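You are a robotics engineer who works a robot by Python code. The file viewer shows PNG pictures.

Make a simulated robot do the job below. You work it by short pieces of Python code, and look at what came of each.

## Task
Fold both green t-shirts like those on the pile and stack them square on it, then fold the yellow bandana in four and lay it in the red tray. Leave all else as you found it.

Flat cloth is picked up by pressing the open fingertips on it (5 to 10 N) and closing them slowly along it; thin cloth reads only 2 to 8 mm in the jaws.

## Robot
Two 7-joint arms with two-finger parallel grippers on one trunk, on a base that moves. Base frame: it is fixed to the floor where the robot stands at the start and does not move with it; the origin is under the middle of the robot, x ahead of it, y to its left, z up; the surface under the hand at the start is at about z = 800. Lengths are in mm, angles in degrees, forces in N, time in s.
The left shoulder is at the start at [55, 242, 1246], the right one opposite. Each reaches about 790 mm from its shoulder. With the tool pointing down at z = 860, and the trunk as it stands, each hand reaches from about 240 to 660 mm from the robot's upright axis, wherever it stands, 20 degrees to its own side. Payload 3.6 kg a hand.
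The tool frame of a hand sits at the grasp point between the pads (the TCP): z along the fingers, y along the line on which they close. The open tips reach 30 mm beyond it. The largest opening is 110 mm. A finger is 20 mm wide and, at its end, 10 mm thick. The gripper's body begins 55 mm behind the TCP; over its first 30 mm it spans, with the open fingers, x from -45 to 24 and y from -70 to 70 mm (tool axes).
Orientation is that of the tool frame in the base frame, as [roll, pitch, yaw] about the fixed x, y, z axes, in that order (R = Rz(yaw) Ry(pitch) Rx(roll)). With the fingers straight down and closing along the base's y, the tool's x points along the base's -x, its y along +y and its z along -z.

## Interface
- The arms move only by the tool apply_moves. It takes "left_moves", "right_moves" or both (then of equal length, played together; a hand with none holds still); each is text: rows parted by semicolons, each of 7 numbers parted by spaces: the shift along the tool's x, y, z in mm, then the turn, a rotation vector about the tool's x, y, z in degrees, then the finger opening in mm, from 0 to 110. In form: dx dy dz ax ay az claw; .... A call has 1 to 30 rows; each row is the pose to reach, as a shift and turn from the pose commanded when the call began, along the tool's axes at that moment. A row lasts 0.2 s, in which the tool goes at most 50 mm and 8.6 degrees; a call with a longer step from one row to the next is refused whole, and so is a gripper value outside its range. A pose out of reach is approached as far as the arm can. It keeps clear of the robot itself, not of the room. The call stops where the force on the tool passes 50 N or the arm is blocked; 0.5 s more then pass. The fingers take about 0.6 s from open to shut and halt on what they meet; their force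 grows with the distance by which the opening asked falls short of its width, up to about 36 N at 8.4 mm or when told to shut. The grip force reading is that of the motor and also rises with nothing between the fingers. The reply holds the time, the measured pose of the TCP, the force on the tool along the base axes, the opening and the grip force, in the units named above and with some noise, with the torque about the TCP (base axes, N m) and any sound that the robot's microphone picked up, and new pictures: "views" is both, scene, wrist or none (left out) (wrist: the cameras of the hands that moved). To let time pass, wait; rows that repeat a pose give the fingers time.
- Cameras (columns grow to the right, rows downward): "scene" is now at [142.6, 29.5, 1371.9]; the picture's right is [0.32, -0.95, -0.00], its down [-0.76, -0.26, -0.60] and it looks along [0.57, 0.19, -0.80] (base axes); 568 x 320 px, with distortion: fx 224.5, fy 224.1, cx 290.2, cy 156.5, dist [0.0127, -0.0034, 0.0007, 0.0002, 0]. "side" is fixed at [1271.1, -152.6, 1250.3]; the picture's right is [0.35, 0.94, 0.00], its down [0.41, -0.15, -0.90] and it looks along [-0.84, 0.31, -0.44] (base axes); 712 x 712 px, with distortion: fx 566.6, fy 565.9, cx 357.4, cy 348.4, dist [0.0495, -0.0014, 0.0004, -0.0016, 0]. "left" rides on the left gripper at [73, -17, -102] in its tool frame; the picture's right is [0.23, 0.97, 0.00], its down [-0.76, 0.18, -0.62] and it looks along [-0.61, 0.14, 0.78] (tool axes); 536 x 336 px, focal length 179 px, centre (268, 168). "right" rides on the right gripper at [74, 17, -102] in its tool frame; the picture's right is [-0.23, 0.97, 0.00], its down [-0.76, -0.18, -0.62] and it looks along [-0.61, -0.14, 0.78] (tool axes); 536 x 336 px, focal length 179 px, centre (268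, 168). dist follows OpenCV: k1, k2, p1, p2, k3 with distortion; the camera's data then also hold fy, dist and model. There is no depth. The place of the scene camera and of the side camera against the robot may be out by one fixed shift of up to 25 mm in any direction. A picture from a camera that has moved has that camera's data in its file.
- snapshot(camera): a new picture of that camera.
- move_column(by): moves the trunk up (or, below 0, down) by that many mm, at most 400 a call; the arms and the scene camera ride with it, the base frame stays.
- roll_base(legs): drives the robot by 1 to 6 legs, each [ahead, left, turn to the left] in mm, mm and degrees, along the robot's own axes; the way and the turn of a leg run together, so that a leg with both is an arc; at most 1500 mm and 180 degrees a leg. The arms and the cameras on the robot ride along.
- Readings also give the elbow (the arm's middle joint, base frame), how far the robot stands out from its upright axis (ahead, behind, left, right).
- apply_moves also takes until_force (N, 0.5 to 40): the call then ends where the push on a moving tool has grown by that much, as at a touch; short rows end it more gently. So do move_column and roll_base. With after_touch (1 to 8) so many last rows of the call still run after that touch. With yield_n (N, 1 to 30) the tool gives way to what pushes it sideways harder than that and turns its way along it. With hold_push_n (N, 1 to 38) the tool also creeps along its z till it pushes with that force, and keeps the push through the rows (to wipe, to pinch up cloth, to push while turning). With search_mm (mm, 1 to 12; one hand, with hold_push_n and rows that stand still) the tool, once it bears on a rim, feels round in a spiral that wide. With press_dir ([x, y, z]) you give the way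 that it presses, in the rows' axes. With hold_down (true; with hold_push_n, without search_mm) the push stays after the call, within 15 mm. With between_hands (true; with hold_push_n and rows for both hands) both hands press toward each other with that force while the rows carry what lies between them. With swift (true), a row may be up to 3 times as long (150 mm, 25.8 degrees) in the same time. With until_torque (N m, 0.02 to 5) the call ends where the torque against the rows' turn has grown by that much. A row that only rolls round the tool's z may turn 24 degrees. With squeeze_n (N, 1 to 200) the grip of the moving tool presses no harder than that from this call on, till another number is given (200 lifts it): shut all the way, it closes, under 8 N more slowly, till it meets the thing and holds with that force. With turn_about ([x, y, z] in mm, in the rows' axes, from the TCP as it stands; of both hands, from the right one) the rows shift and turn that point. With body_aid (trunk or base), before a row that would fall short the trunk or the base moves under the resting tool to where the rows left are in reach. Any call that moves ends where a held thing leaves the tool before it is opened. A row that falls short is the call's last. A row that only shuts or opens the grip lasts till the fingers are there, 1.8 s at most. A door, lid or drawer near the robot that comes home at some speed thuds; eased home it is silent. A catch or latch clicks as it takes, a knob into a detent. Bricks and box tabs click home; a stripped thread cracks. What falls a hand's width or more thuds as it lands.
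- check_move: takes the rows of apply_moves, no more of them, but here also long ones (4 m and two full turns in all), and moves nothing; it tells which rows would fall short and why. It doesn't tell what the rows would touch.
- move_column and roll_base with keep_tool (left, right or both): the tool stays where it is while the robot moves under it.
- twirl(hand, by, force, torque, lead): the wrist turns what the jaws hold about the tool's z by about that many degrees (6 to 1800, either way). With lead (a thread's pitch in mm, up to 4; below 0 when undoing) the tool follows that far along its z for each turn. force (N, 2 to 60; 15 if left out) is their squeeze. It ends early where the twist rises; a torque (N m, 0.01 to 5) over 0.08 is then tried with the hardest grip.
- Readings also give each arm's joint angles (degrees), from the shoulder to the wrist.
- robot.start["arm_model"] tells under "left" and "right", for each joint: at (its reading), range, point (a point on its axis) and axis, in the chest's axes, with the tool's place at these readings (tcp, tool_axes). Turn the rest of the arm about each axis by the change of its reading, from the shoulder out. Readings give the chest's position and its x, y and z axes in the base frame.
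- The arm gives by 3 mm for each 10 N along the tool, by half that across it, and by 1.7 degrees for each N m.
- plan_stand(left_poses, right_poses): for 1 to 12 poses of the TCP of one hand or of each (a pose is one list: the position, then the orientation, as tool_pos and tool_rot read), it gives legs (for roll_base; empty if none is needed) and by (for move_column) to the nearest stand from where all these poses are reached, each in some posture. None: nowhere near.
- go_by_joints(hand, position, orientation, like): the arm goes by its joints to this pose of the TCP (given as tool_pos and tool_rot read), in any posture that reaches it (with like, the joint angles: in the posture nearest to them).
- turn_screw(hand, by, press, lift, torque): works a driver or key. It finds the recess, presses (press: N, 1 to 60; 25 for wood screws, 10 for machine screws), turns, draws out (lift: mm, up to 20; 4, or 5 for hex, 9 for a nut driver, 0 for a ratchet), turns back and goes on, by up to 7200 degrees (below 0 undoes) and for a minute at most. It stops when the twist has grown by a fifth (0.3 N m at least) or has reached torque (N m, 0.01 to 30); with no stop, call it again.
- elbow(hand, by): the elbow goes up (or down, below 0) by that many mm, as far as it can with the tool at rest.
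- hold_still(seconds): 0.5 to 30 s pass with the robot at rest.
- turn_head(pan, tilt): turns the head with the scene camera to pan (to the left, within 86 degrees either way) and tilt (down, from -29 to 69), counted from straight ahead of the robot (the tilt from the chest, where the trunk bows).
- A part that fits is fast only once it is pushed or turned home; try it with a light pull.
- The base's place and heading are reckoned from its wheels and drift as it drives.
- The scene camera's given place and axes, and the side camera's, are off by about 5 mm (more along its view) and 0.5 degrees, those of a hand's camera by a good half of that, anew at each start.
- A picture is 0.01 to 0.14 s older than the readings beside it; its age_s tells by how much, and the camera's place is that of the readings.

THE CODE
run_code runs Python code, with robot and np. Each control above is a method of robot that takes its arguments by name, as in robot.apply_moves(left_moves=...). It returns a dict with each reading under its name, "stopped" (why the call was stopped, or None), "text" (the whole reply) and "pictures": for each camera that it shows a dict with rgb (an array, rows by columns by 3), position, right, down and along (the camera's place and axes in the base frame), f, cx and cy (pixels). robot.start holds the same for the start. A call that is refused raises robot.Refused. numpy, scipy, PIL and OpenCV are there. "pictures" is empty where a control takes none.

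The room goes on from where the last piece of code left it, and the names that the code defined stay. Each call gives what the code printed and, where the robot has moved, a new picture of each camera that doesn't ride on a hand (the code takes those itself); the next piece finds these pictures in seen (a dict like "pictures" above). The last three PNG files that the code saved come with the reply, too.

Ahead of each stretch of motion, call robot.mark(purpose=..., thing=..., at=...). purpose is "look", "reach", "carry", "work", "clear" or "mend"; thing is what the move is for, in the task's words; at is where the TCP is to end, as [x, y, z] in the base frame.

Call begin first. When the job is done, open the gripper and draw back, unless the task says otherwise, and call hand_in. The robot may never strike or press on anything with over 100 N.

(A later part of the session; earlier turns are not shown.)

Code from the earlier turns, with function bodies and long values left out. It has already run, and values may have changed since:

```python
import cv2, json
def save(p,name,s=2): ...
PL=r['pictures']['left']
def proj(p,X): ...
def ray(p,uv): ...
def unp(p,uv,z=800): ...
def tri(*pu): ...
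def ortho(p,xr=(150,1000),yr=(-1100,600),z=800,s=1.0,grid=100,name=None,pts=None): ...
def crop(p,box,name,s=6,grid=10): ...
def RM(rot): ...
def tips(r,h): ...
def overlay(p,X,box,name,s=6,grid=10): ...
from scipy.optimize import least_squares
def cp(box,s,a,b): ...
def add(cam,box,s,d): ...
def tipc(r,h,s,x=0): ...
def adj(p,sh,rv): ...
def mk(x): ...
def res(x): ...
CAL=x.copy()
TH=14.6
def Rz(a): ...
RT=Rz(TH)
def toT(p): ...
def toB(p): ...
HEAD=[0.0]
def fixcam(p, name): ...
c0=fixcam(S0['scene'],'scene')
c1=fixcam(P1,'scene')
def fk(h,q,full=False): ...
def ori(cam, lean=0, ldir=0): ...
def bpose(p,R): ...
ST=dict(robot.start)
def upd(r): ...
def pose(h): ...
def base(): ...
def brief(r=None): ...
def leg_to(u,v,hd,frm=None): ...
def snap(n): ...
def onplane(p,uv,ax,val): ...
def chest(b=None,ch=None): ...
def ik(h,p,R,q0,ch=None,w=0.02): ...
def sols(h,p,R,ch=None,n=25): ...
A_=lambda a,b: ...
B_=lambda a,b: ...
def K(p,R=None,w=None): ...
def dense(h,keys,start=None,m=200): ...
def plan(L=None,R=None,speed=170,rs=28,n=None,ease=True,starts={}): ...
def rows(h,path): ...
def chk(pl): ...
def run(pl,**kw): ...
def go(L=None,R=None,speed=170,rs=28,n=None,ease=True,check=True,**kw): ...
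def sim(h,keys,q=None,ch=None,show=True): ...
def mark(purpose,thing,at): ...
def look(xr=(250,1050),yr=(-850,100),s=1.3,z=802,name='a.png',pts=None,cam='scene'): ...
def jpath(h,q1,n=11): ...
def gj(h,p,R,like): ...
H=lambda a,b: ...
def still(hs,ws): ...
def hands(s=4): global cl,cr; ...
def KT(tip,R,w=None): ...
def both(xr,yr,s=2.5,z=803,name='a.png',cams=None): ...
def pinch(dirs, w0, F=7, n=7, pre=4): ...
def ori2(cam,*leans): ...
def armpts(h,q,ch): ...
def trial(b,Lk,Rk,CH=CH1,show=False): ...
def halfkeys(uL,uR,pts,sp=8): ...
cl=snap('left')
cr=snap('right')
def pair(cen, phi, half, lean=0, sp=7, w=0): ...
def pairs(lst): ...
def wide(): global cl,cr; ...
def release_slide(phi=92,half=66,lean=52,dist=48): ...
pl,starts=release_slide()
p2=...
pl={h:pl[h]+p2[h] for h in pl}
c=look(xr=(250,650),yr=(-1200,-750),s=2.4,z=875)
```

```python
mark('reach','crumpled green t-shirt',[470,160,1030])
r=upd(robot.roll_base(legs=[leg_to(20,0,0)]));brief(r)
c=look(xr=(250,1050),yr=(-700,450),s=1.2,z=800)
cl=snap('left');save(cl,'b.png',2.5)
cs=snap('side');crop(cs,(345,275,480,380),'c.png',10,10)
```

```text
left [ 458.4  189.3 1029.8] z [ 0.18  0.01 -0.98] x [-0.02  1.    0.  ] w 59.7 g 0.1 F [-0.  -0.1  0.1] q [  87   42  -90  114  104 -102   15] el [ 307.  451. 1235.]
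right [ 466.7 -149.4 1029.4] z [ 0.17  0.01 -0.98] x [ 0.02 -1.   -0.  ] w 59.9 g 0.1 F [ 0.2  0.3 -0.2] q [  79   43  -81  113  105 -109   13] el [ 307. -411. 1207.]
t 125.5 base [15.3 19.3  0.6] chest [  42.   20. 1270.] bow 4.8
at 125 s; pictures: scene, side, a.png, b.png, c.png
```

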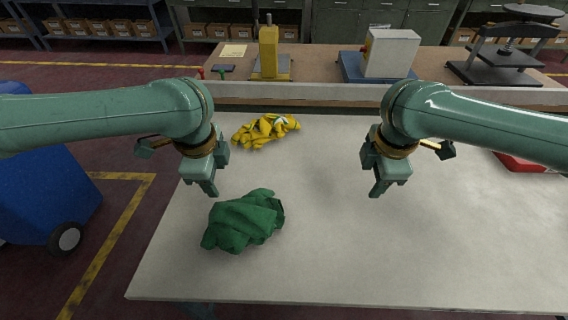

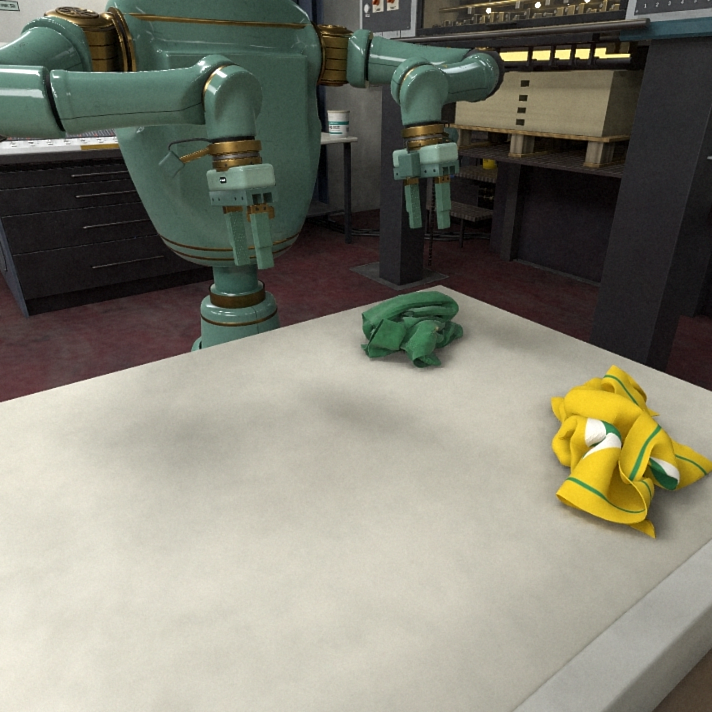

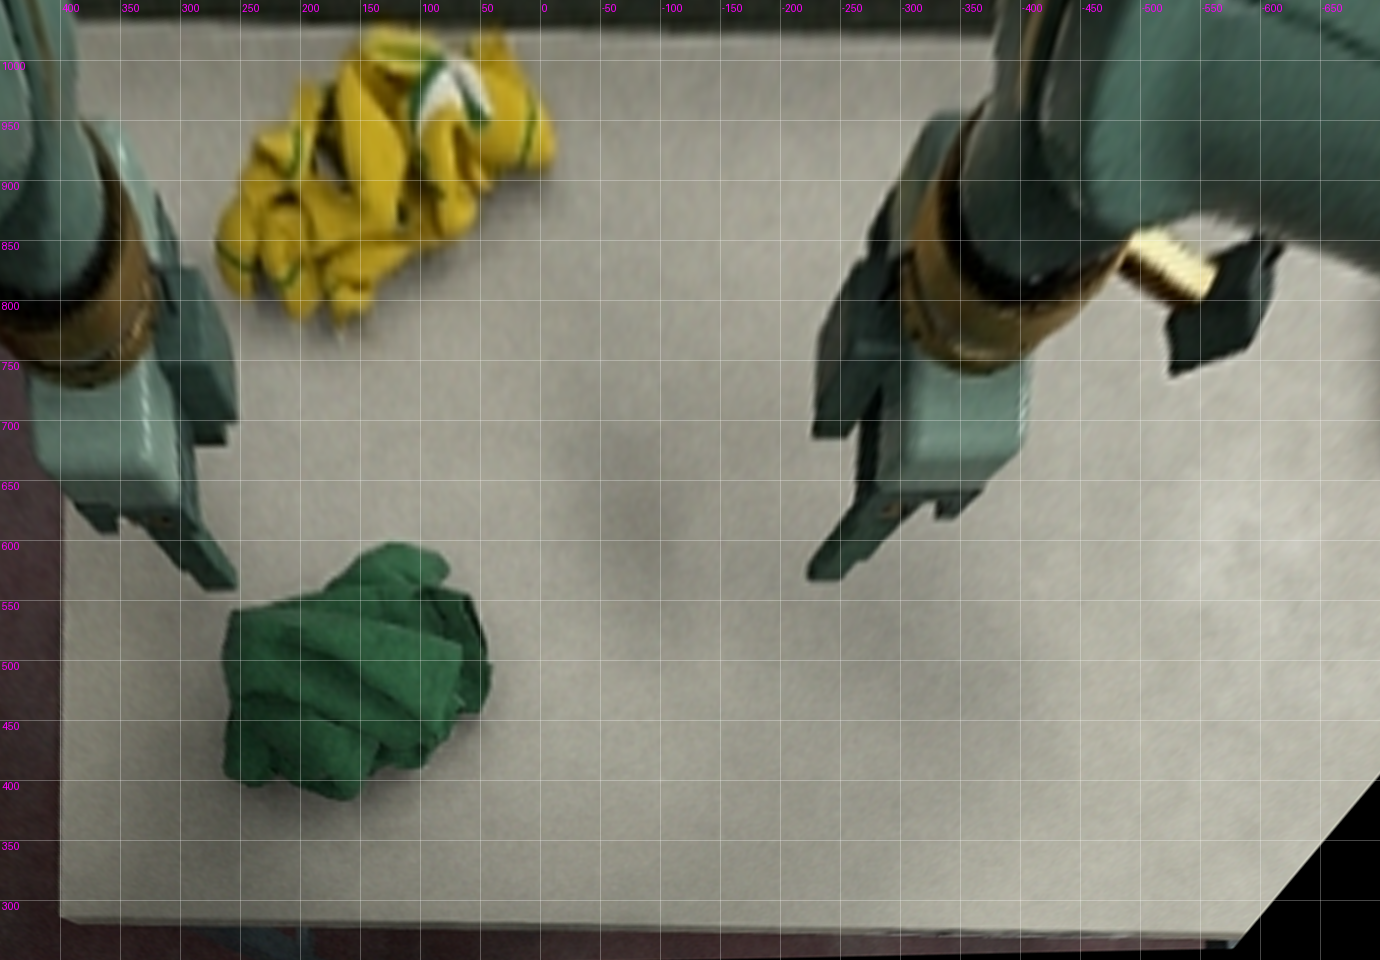

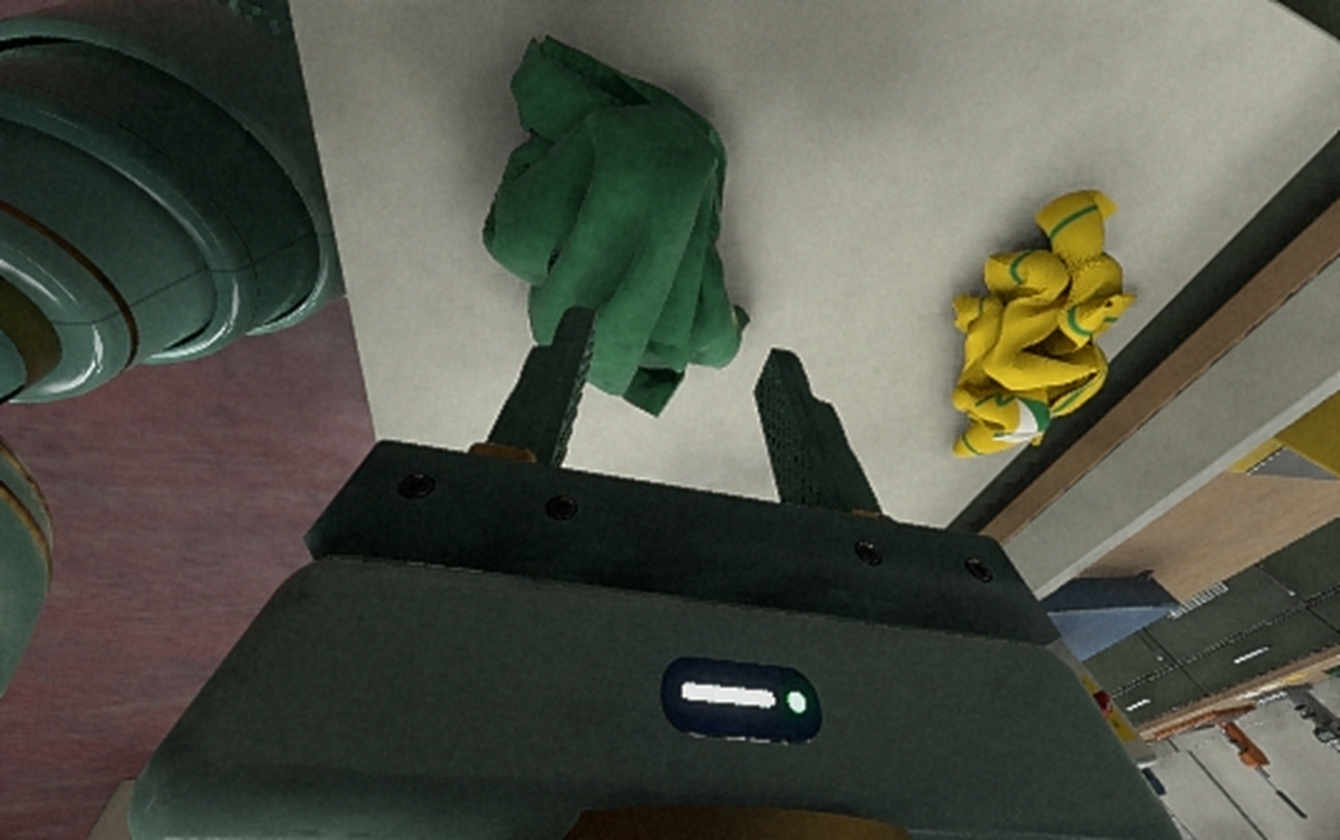

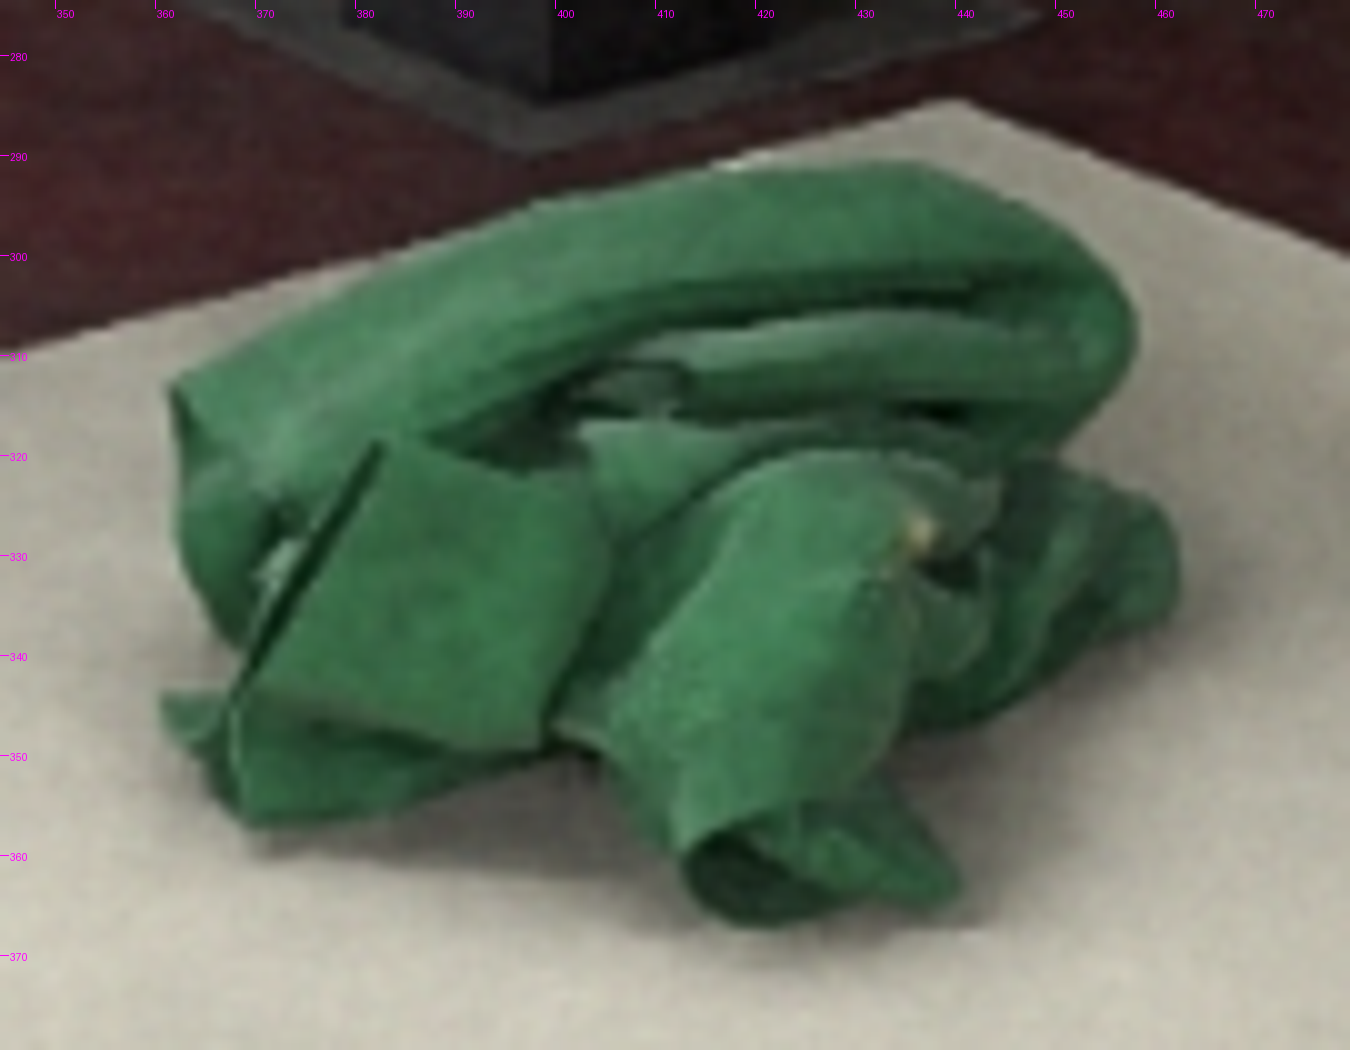

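```python
OFF=np.zeros(3)
_RT0=Rz(14.6);TH0=14.6
def toT(p):
    p=np.array(p,float)
    return (p-OFF[:2])@RT[:2,:2] if p.shape[-1]==2 else (p-OFF)@RT
def toB(p):
    p=np.array(p,float)
    return p@RT[:2,:2].T+OFF[:2] if p.shape[-1]==2 else p@RT.T+OFF
def fixcam(p,name):
    if name=='side':
        q=adj(p,CAL[6:9],CAL[9:12])
        for k in('position','right','down','along'): q[k]=q[k]@_RT0
        return q
    if name=='scene': q=adj(p,Rz(HEAD[0])@CAL[0:3],CAL[3:6])
    elif name=='right': q=adj(p,np.zeros(3),CAL[15:18])
    else: q=adj(p,np.zeros(3),CAL[21:24])
    q['position']=toT(q['position'])
    for k in('right','down','along'): q[k]=q[k]@RT
    return q
def brief(r=None):
    if r is not None and r.get('stopped'): print('STOPPED:',r['stopped'])
    if r is not None:
        for l in r['text'].split('\n'):
            if not l.split(':')[0] in ST or 'sound' in l: print('  >',l)
    for h in('left','right'):
        p,R=pose(h);print(h,p.round(1),'z',R[:,2].round(2),'x',R[:,0].round(2),'w',ST[h+'_width'],'g',ST[h+'_grip_force'],'F',(np.array(ST[h+'_force'])@RT).round(1),'q',np.round(ST[h+'_joint angles']).astype(int),'el',toT(ST[h+'_elbow']).round())
    print('t',ST['time_s'],'base',base().round(1),'chest',toT(ST['chest position']).round(),'bow',round(np.degrees(np.arccos(ST['chest axes'][2][2])),1))
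EDG=dict(near=278,far=1025,left=409,right=-1180)
def edgepts(c):
    out=[];t=np.arange(-45,46,1.)
    for e,val in EDG.items():
        for s in (np.arange(-1150,390,25) if e in('near','far') else np.arange(310,1000,25)):
            sg=1 if e in('far','left') else -1
            X=np.stack([val+sg*t,np.full(len(t),s),np.full(len(t),800)],1) if e in('near','far') else np.stack([np.full(len(t),s),val+sg*t,np.full(len(t),800)],1)
            u=proj(c,X).astype(np.float32);Hh,Ww=c['rgb'].shape[:2]
            if u.min()<2 or u[:,0].max()>Ww-3 or u[:,1].max()>Hh-3: continue
            pr=cv2.remap(c['rgb'],u[None,:,0],u[None,:,1],cv2.INTER_LINEAR)[0].astype(float)
            g=pr.mean(1);ins=pr[:12].mean(0)
            if ins.mean()<120 or (ins.max()-ins.min())>35 or ins[1]>ins[0]+6 or g[-8:].mean()>.7*ins.mean(): continue
            thr=.75*ins.mean() if e!='near' else .85*ins.mean()
            i=np.argmax(g<thr)
            if i>12: out.append((e,X[i,0],X[i,1]))
    return out
def register(c,apply=True):
    global RT,TH,OFF
    E=edgepts(c)
    def f(x):
        o=[]
        for e,u,v in E:
            p=Rz(x[2])[:2,:2]@np.array([u,v])+x[:2];o.append((p[0] if e in('near','far') else p[1])-EDG[e])
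        return np.r_[o,x[:2]*.02,x[2]*.5]
    s=least_squares(f,np.zeros(3),loss='soft_l1');x=s.x
    print('reg',x.round(2),{e:(sum(a[0]==e for a in E),round(float(np.median([r_ for a,r_ in zip(E,s.fun) if a[0]==e] or [0])),1)) for e in EDG})
    if apply:
        TH=TH-x[2];RT=Rz(TH);OFF=OFF-RT@np.r_[x[:2],0]
register(c0,False);register(c1,False);register(cs,False);register(c,False)
```

```text
reg [ 2.15  6.79 -0.42] {'near': (29, 1.6), 'far': (26, -3.8), 'left': (7, -0.0), 'right': (0, 0.0)}
reg [ 1.32  0.77 -0.34] {'near': (44, 0.0), 'far': (20, 0.0), 'left': (0, 0.0), 'right': (8, -0.2)}
reg [-1.74  3.98 -0.72] {'near': (24, -0.1), 'far': (2, 37.7), 'left': (17, -0.3), 'right': (0, 0.0)}
reg [1.07 0.65 1.14] {'near': (0, 0.0), 'far': (24, 0.1), 'left': (2, -0.0), 'right': (0, 0.0)}
at 125 s; pictures: none, as the robot has not moved
```

```python
import inspect
def edgepts(c):
    out=[];t=np.arange(-36,37,1.)
    for e,val in EDG.items():
        for s in (np.arange(-1150,390,25) if e in('near','far') else np.arange(310,1000,25)):
            sg=1 if e in('far','left') else -1
            X=np.stack([val+sg*t,np.full(len(t),s),np.full(len(t),800)],1) if e in('near','far') else np.stack([np.full(len(t),s),val+sg*t,np.full(len(t),800)],1)
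            u=proj(c,X).astype(np.float32);Hh,Ww=c['rgb'].shape[:2]
            if u.min()<1 or u[:,0].max()>Ww-2 or u[:,1].max()>Hh-2: continue
            pr=cv2.remap(c['rgb'],u[None,:,0],u[None,:,1],cv2.INTER_LINEAR)[0].astype(float)
            g=pr.mean(1);ins=pr[:10].mean(0)
            if ins.mean()<85 or (ins.max()-ins.min())>35 or ins[1]>ins[0]+6 or g[-8:].mean()>.7*ins.mean(): continue
            thr=.72*ins.mean() if e!='near' else .85*ins.mean()
            i=np.argmax(g<thr)
            if i>10: out.append((e,X[i,0],X[i,1]))
    return out
_fc=fixcam
def fixcam(p,name):
    q=_fc(p,name)
    if name=='side':
        q['position']=Rz(-.4)@q['position']+[1.5,4,0]
        for k in('right','down','along'): q[k]=Rz(-.4)@q[k]
    return q
register(snap('scene'));c=snap('scene');register(c,False);brief()
cs=snap('side');cl=snap('left')
crop(c,(190,175,300,265),'a.png',10);crop(cl,(180,5,320,175),'b.png',6)
crop(PL,(100,0,290,145),'c.png',6)
```

```text
reg [0.45 1.29 1.06] {'near': (0, 0.0), 'far': (26, 0.0), 'left': (13, -0.1), 'right': (0, 0.0)}
reg [-0.1  -0.82  0.08] {'near': (4, 1.5), 'far': (24, -0.1), 'left': (14, -0.2), 'right': (0, 0.0)}
left [ 455.3  199.  1029.8] z [ 0.18  0.01 -0.98] x [-0.04  1.    0.  ] w 59.7 g 0.1 F [-0.  -0.1  0.1] q [  87   42  -90  114  104 -102   15] el [ 299.  458. 1235.]
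right [ 469.8 -139.4 1029.4] z [ 0.17  0.01 -0.98] x [ 0.04 -1.   -0.  ] w 59.9 g 0.1 F [ 0.2  0.3 -0.2] q [  79   43  -81  113  105 -109   13] el [ 315. -404. 1207.]
t 125.5 base [15.4 20.8  1.7] chest [  42.   22. 1270.] bow 4.8
at 125 s; pictures: a.png, b.png, c.png
```

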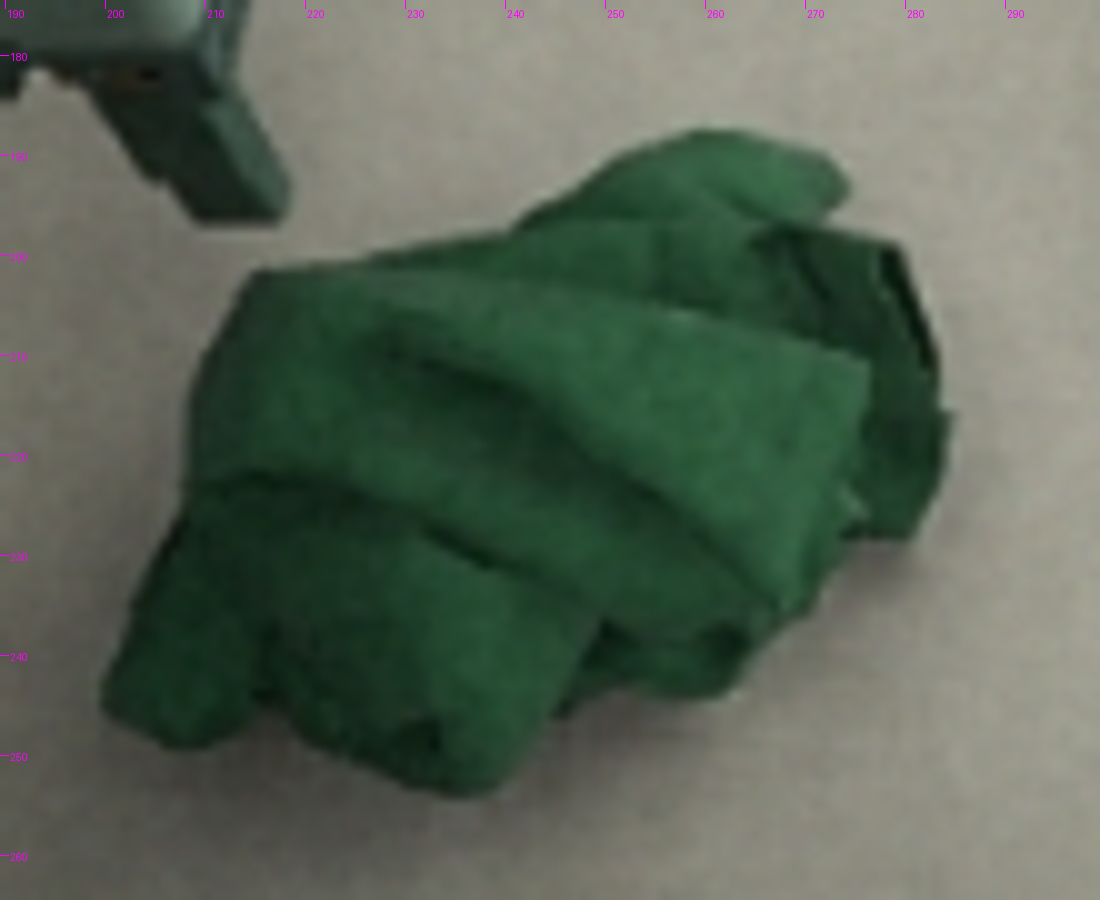

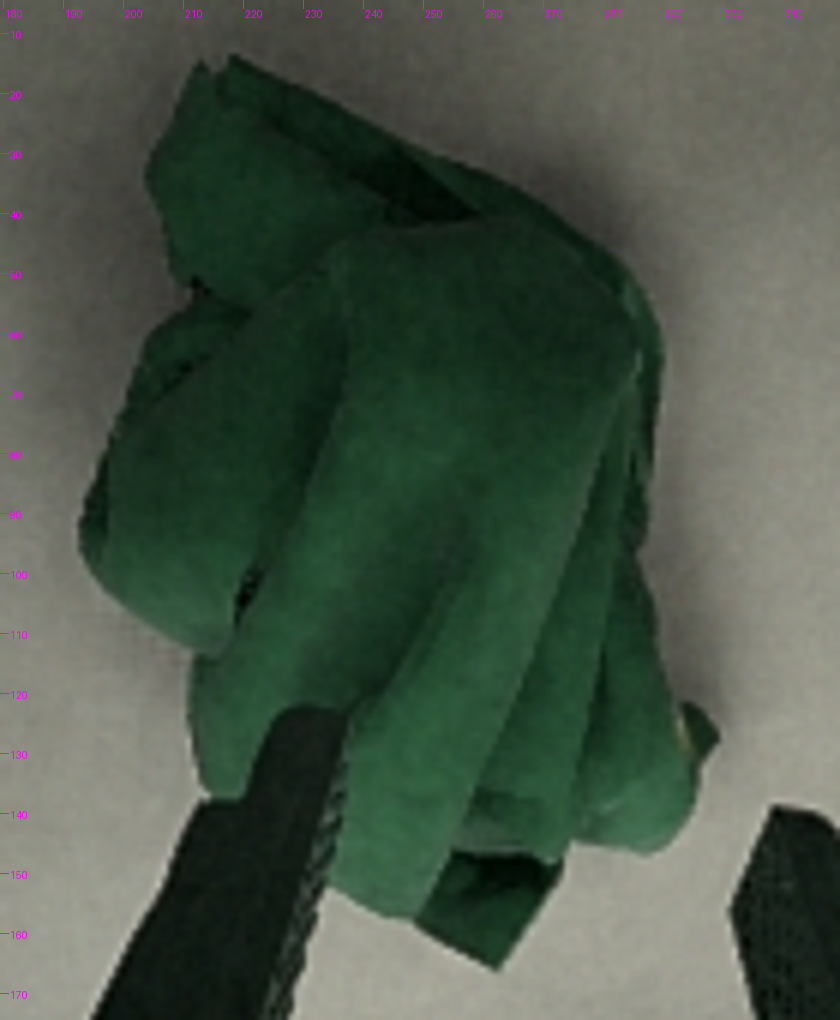

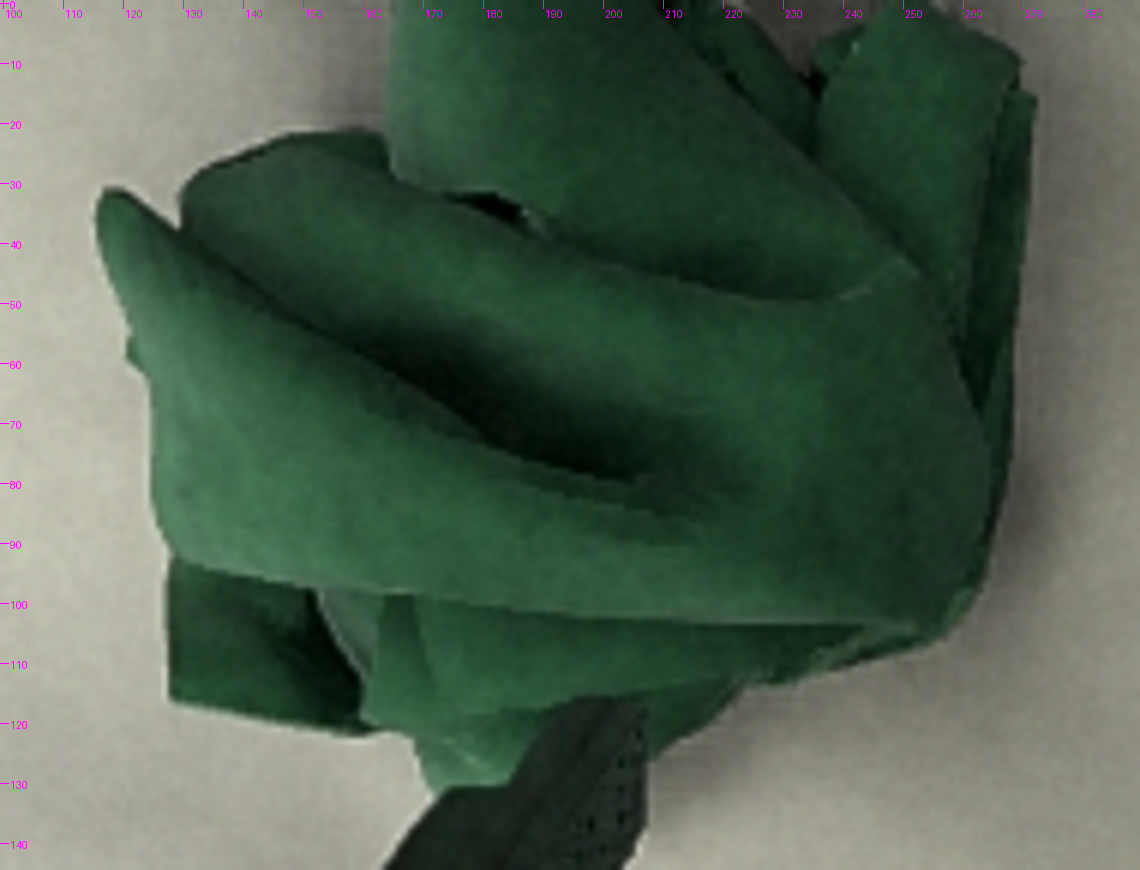

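```python
cr=snap('right')
print('corner',tri((cs,(383,318.5)),(c,(279,199)),(cl,(262,166))))
print('corner2',tri((cs,(383,318.5)),(c,(279,199))),tri((cs,(383,318.5)),(cl,(262,166))))
print('bend',tri((cs,(367.5,345)),(c,(283,212))))
print('low',tri((cs,(369,357)),(c,(283,216))),tri((cs,(360.5,344)),(c,(280,228))))
print('topsheet',tri((cs,(361.5,313)),(c,(268,236))),tri((c,(276,211)),(cl,(248,157))))
crop(cr,(180,100,400,220),'a.png',6)
ortho(c,xr=(350,650),yr=(0,320),s=3.5,z=840,name='b.png',grid=25)
```

```text
corner (array([503.1,  68.9, 873.5]), array([3.2, 2.9, 4.8]))
corner2 (array([502.3,  66.3, 876.4]), array([0.4, 0.4])) (array([501.5,  71.8, 873.7]), array([3.5, 3.5]))
bend (array([488.4,  51.2, 828.3]), array([4.6, 4.6]))
low (array([489.7,  52.5, 805.3]), array([3.6, 3.6])) (array([450.2,  60.3, 811.7]), array([1.3, 1.3]))
topsheet (array([409.5,  88.9, 849.8]), array([1.1, 1.1])) (array([480. ,  73.8, 849.5]), array([0.8, 0.8]))
at 125 s; pictures: a.png, b.png
```

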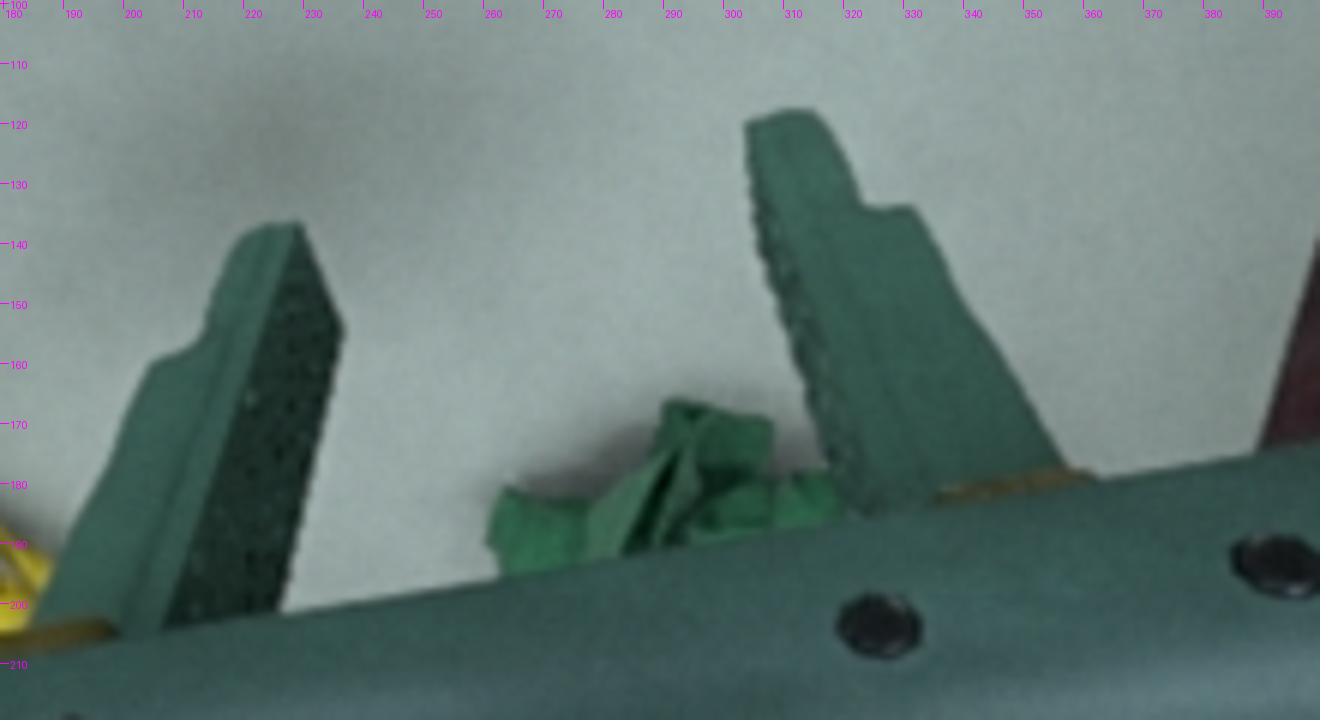

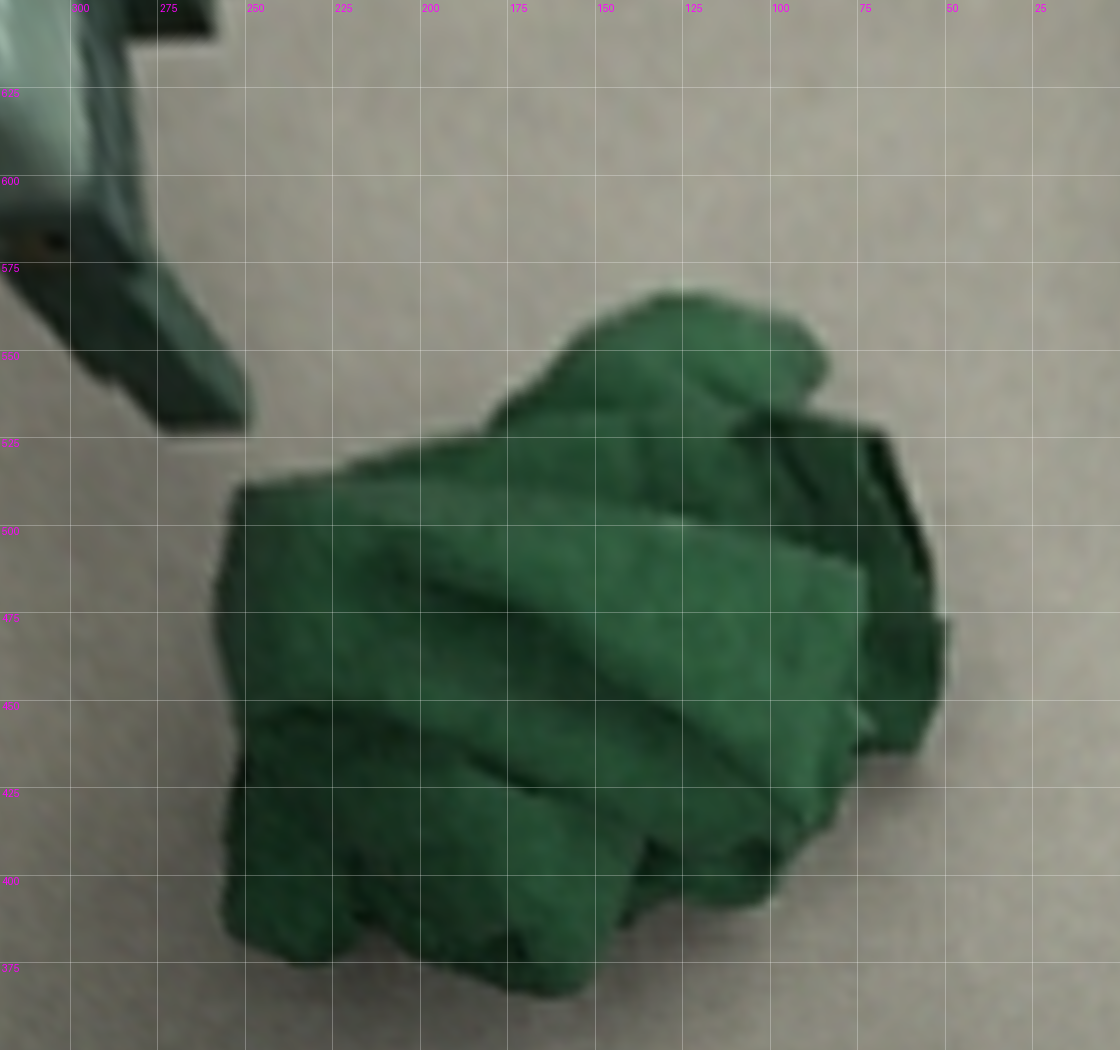

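```python
pl0=adj(PL,np.zeros(3),CAL[21:24])
for k in('position','right','down','along'): pl0[k]=Rz(-.4)@(pl0[k]@_RT0)
pl0['position']=pl0['position']+[1.5,4,0]
print('tipA',tri((cl,(213,14.5)),(pl0,(270,10))),'tipB',tri((cl,(218,13.5)),(pl0,(272,15))))
print('tip scene',tri((cl,(213,14.5)),(c,(199.5,244))))
print('slit end',tri((cl,(258,40)),(pl0,(263,68))))
print('c2',tri((cl,(203.5,34)),(c,(208,249))),tri((cl,(203.5,34)),(pl0,(254,0))))
def enh(p,g=.6):
    q=dict(p);a=p['rgb'].astype(float)/255;q['rgb']=(np.clip(a*1.0,0,1)**g*255).astype(np.uint8);return q
def avg(n,k=6):
    cs_=[snap(n) for i in range(k)];q=dict(cs_[0]);q['rgb']=np.mean([a['rgb'] for a in cs_],0).round().astype(np.uint8);return q
def gch(p,lo=10,hi=130):
    q=dict(p);a=np.clip((p['rgb'].astype(float)-lo)/(hi-lo),0,1)**.8;q['rgb']=(a*255).astype(np.uint8);return q
cl=avg('left');crop(gch(cl,5,90),(190,5,290,75),'a.png',12,0);crop(gch(pl0,5,90),(215,0,290,115),'b.png',9,0)
```

```text
tipA (array([401.8, 267.2, 873.7]), array([0.8, 0.8])) tipB (array([402.3, 269.7, 775.2]), array([0.5, 0.5]))
tip scene (array([397.6, 267.3, 814.7]), array([0.1, 0.1]))
slit end (array([458.3, 256.1, 832.3]), array([0.6, 0.6]))
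c2 (array([386.9, 243.1, 810.9]), array([0.3, 0.3])) (array([ 407.3,  261.4, 1024.8]), array([0., 0.]))
at 125 s; pictures: a.png, b.png
```

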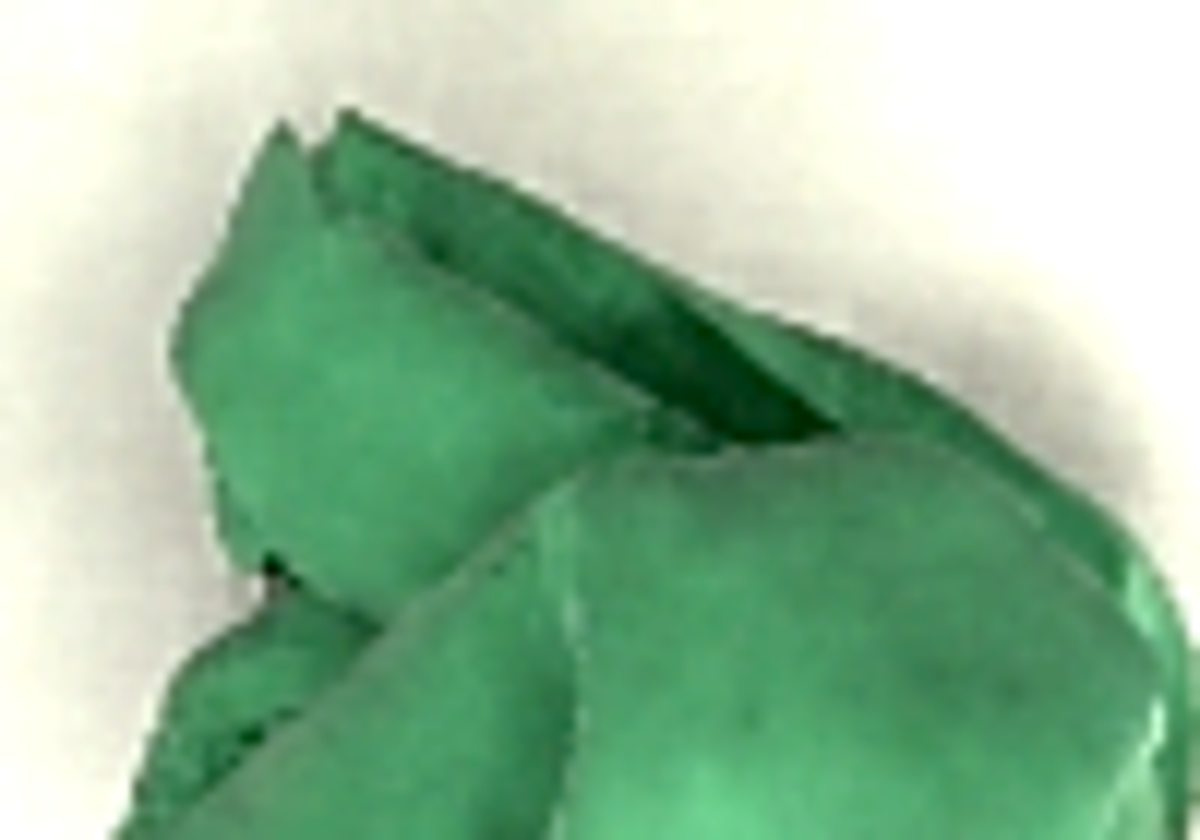

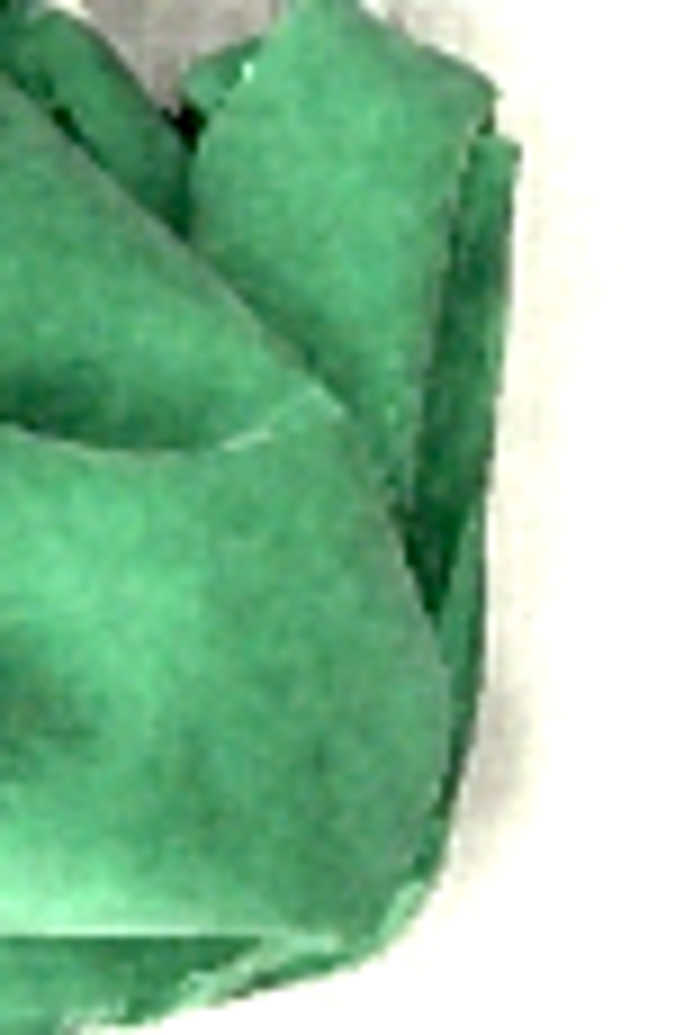

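```python
mark('reach','crumpled green t-shirt, sleeve corner',[505,80,882])
go(L=[K([450,300,1030],ori(90,10,0),50)],R=[KT([505,76,905],ori(-90,8,90),42)],speed=190)
cr=avg('right');cs=avg('side');crop(cr,(190,70,350,210),'a.png',6);crop(cs,(330,230,480,380),'b.png',6)
```

```text
7 rows: every row is in reach
left [ 450.2  299.8 1030.2] z [ 0.18 -0.   -0.98] x [-0.  1. -0.] w 51.6 g 0.0 F [ 0.2 -0.5 -0.1] q [ 84  59 -87 116 104 -98  -3] el [ 231.  522. 1236.]
right [504.6  71.7 934.7] z [-0.    0.14 -0.99] x [ 0.01 -0.99 -0.14] w 41.6 g 0.0 F [ 0.6 -0.  -0.1] q [ 71   4 -81  68  98 -97   3] el [ 358. -203. 1147.]
t 127.3 base [15.4 20.7  1.7] chest [  43.   22. 1270.] bow 4.8
at 127 s; pictures: scene, side, a.png, b.png
```

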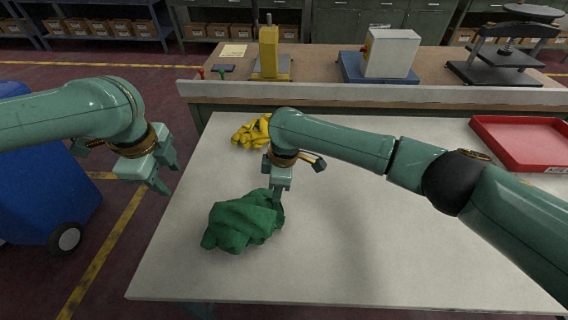

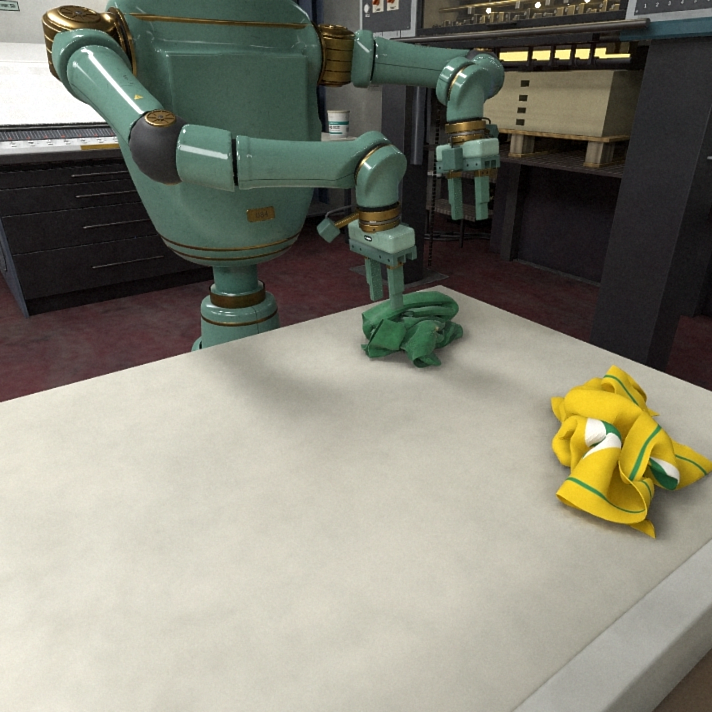

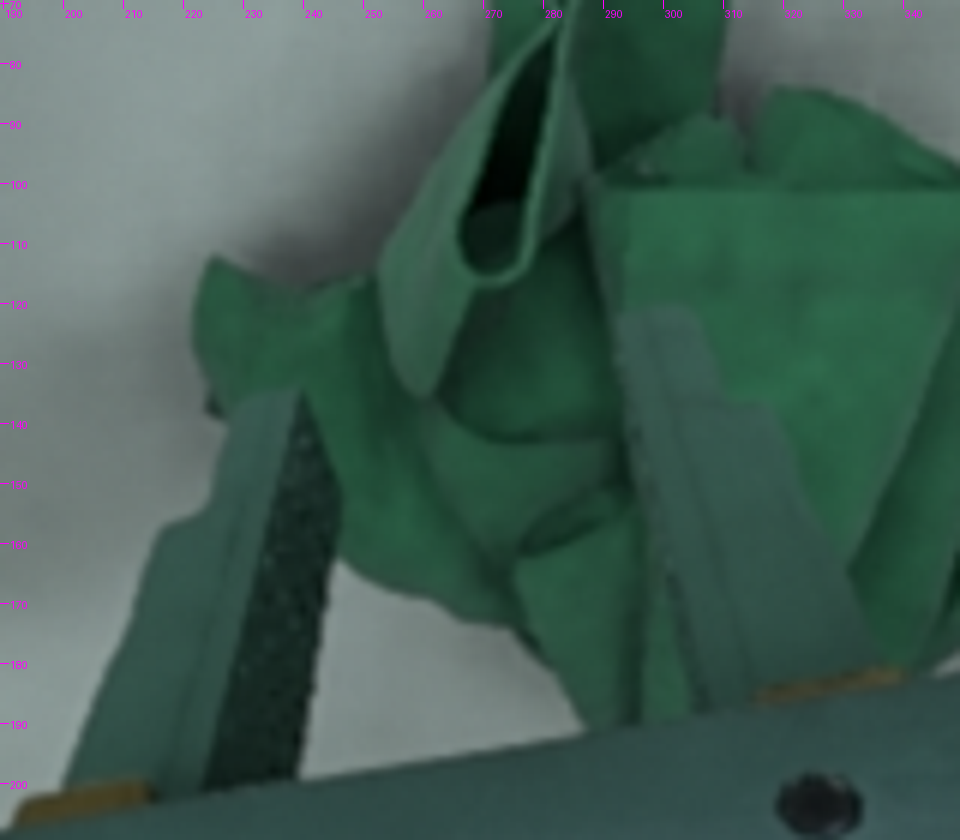

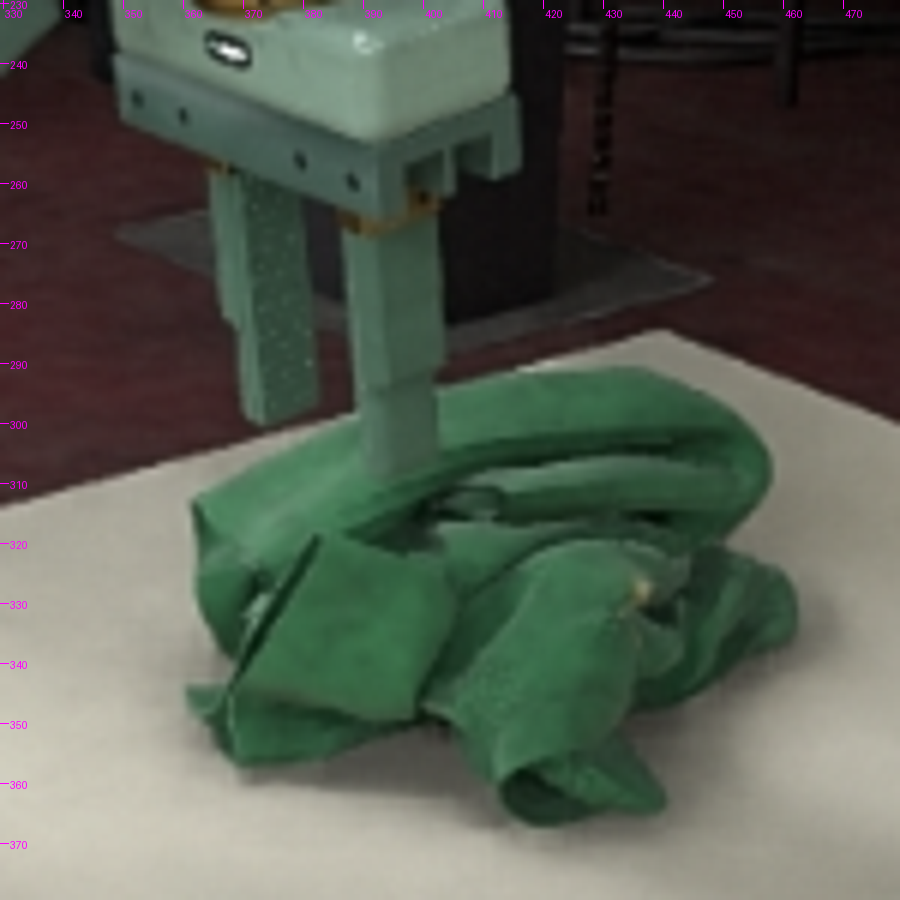

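```python
print(tri((cr,(271,116)),(cs,(383,318.5))))
go(R=[KT([505,76,852],ori(-90,8,90),36)],speed=90)
run(still(('right',),[22,10,0,0]))
mark('work','green t-shirt: lift it by the sleeve to hang it out',[520,-150,1420])
go(R=[KT([505,60,930],ori(-90,14,90),0),KT([510,10,1060],ori(-90,32,90),0)],speed=170)
cr=snap('right');crop(cr,(170,40,370,220),'a.png',4)
```

```text
(array([500.1,  70. , 875.6]), array([1.3, 1.3]))
4 rows: every row is in reach
left [ 450.3  299.5 1030.3] z [ 0.18 -0.   -0.98] x [-0.  1. -0.] w 51.6 g 0.1 F [ 0.1 -0.2  0.1] q [ 84  59 -87 116 104 -98  -3] el [ 230.  521. 1236.]
right [504.7  71.6 881.9] z [-0.    0.14 -0.99] x [-0.   -0.99 -0.14] w 35.6 g 0.1 F [-0.  -0.1 -0.4] q [ 66   1 -82  61  92 -90  -3] el [ 344. -190. 1122.]
t 128.6 base [15.4 20.7  1.7] chest [  43.   22. 1270.] bow 4.8
left [ 450.3  299.8 1030.1] z [ 0.18 -0.   -0.98] x [-0.  1. -0.] w 51.6 g 0.0 F [-0.  -0.2  0.2] q [ 84  59 -87 116 104 -98  -3] el [ 230.  521. 1236.]
right [505.6  72.5 881.4] z [-0.    0.14 -0.99] x [-0.   -0.99 -0.14] w 2.4 g 27.4 F [-0.1  0.  -0.5] q [ 66   1 -81  61  92 -90  -3] el [ 344. -190. 1122.]
t 130.3 base [15.4 20.7  1.7] chest [  43.   22. 1270.] bow 4.8
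8 rows: every row is in reach
left [ 450.3  299.6 1030.1] z [ 0.18 -0.   -0.98] x [-0.  1. -0.] w 51.6 g 0.2 F [-0.  -0.1  0.2] q [ 84  59 -87 116 104 -98  -3] el [ 231.  522. 1236.]
right [ 509.2   -6.6 1085.6] z [ 0.01  0.53 -0.85] x [-0.   -0.85 -0.53] w 2.4 g 27.2 F [-1.2 -0.1 -0.5] q [ 74  28 -64  94 115 -93  -1] el [ 345. -337. 1177.]
t 132.5 base [15.4 20.7  1.7] chest [  43.   22. 1270.] bow 4.8
at 133 s; pictures: scene, side, a.png
```

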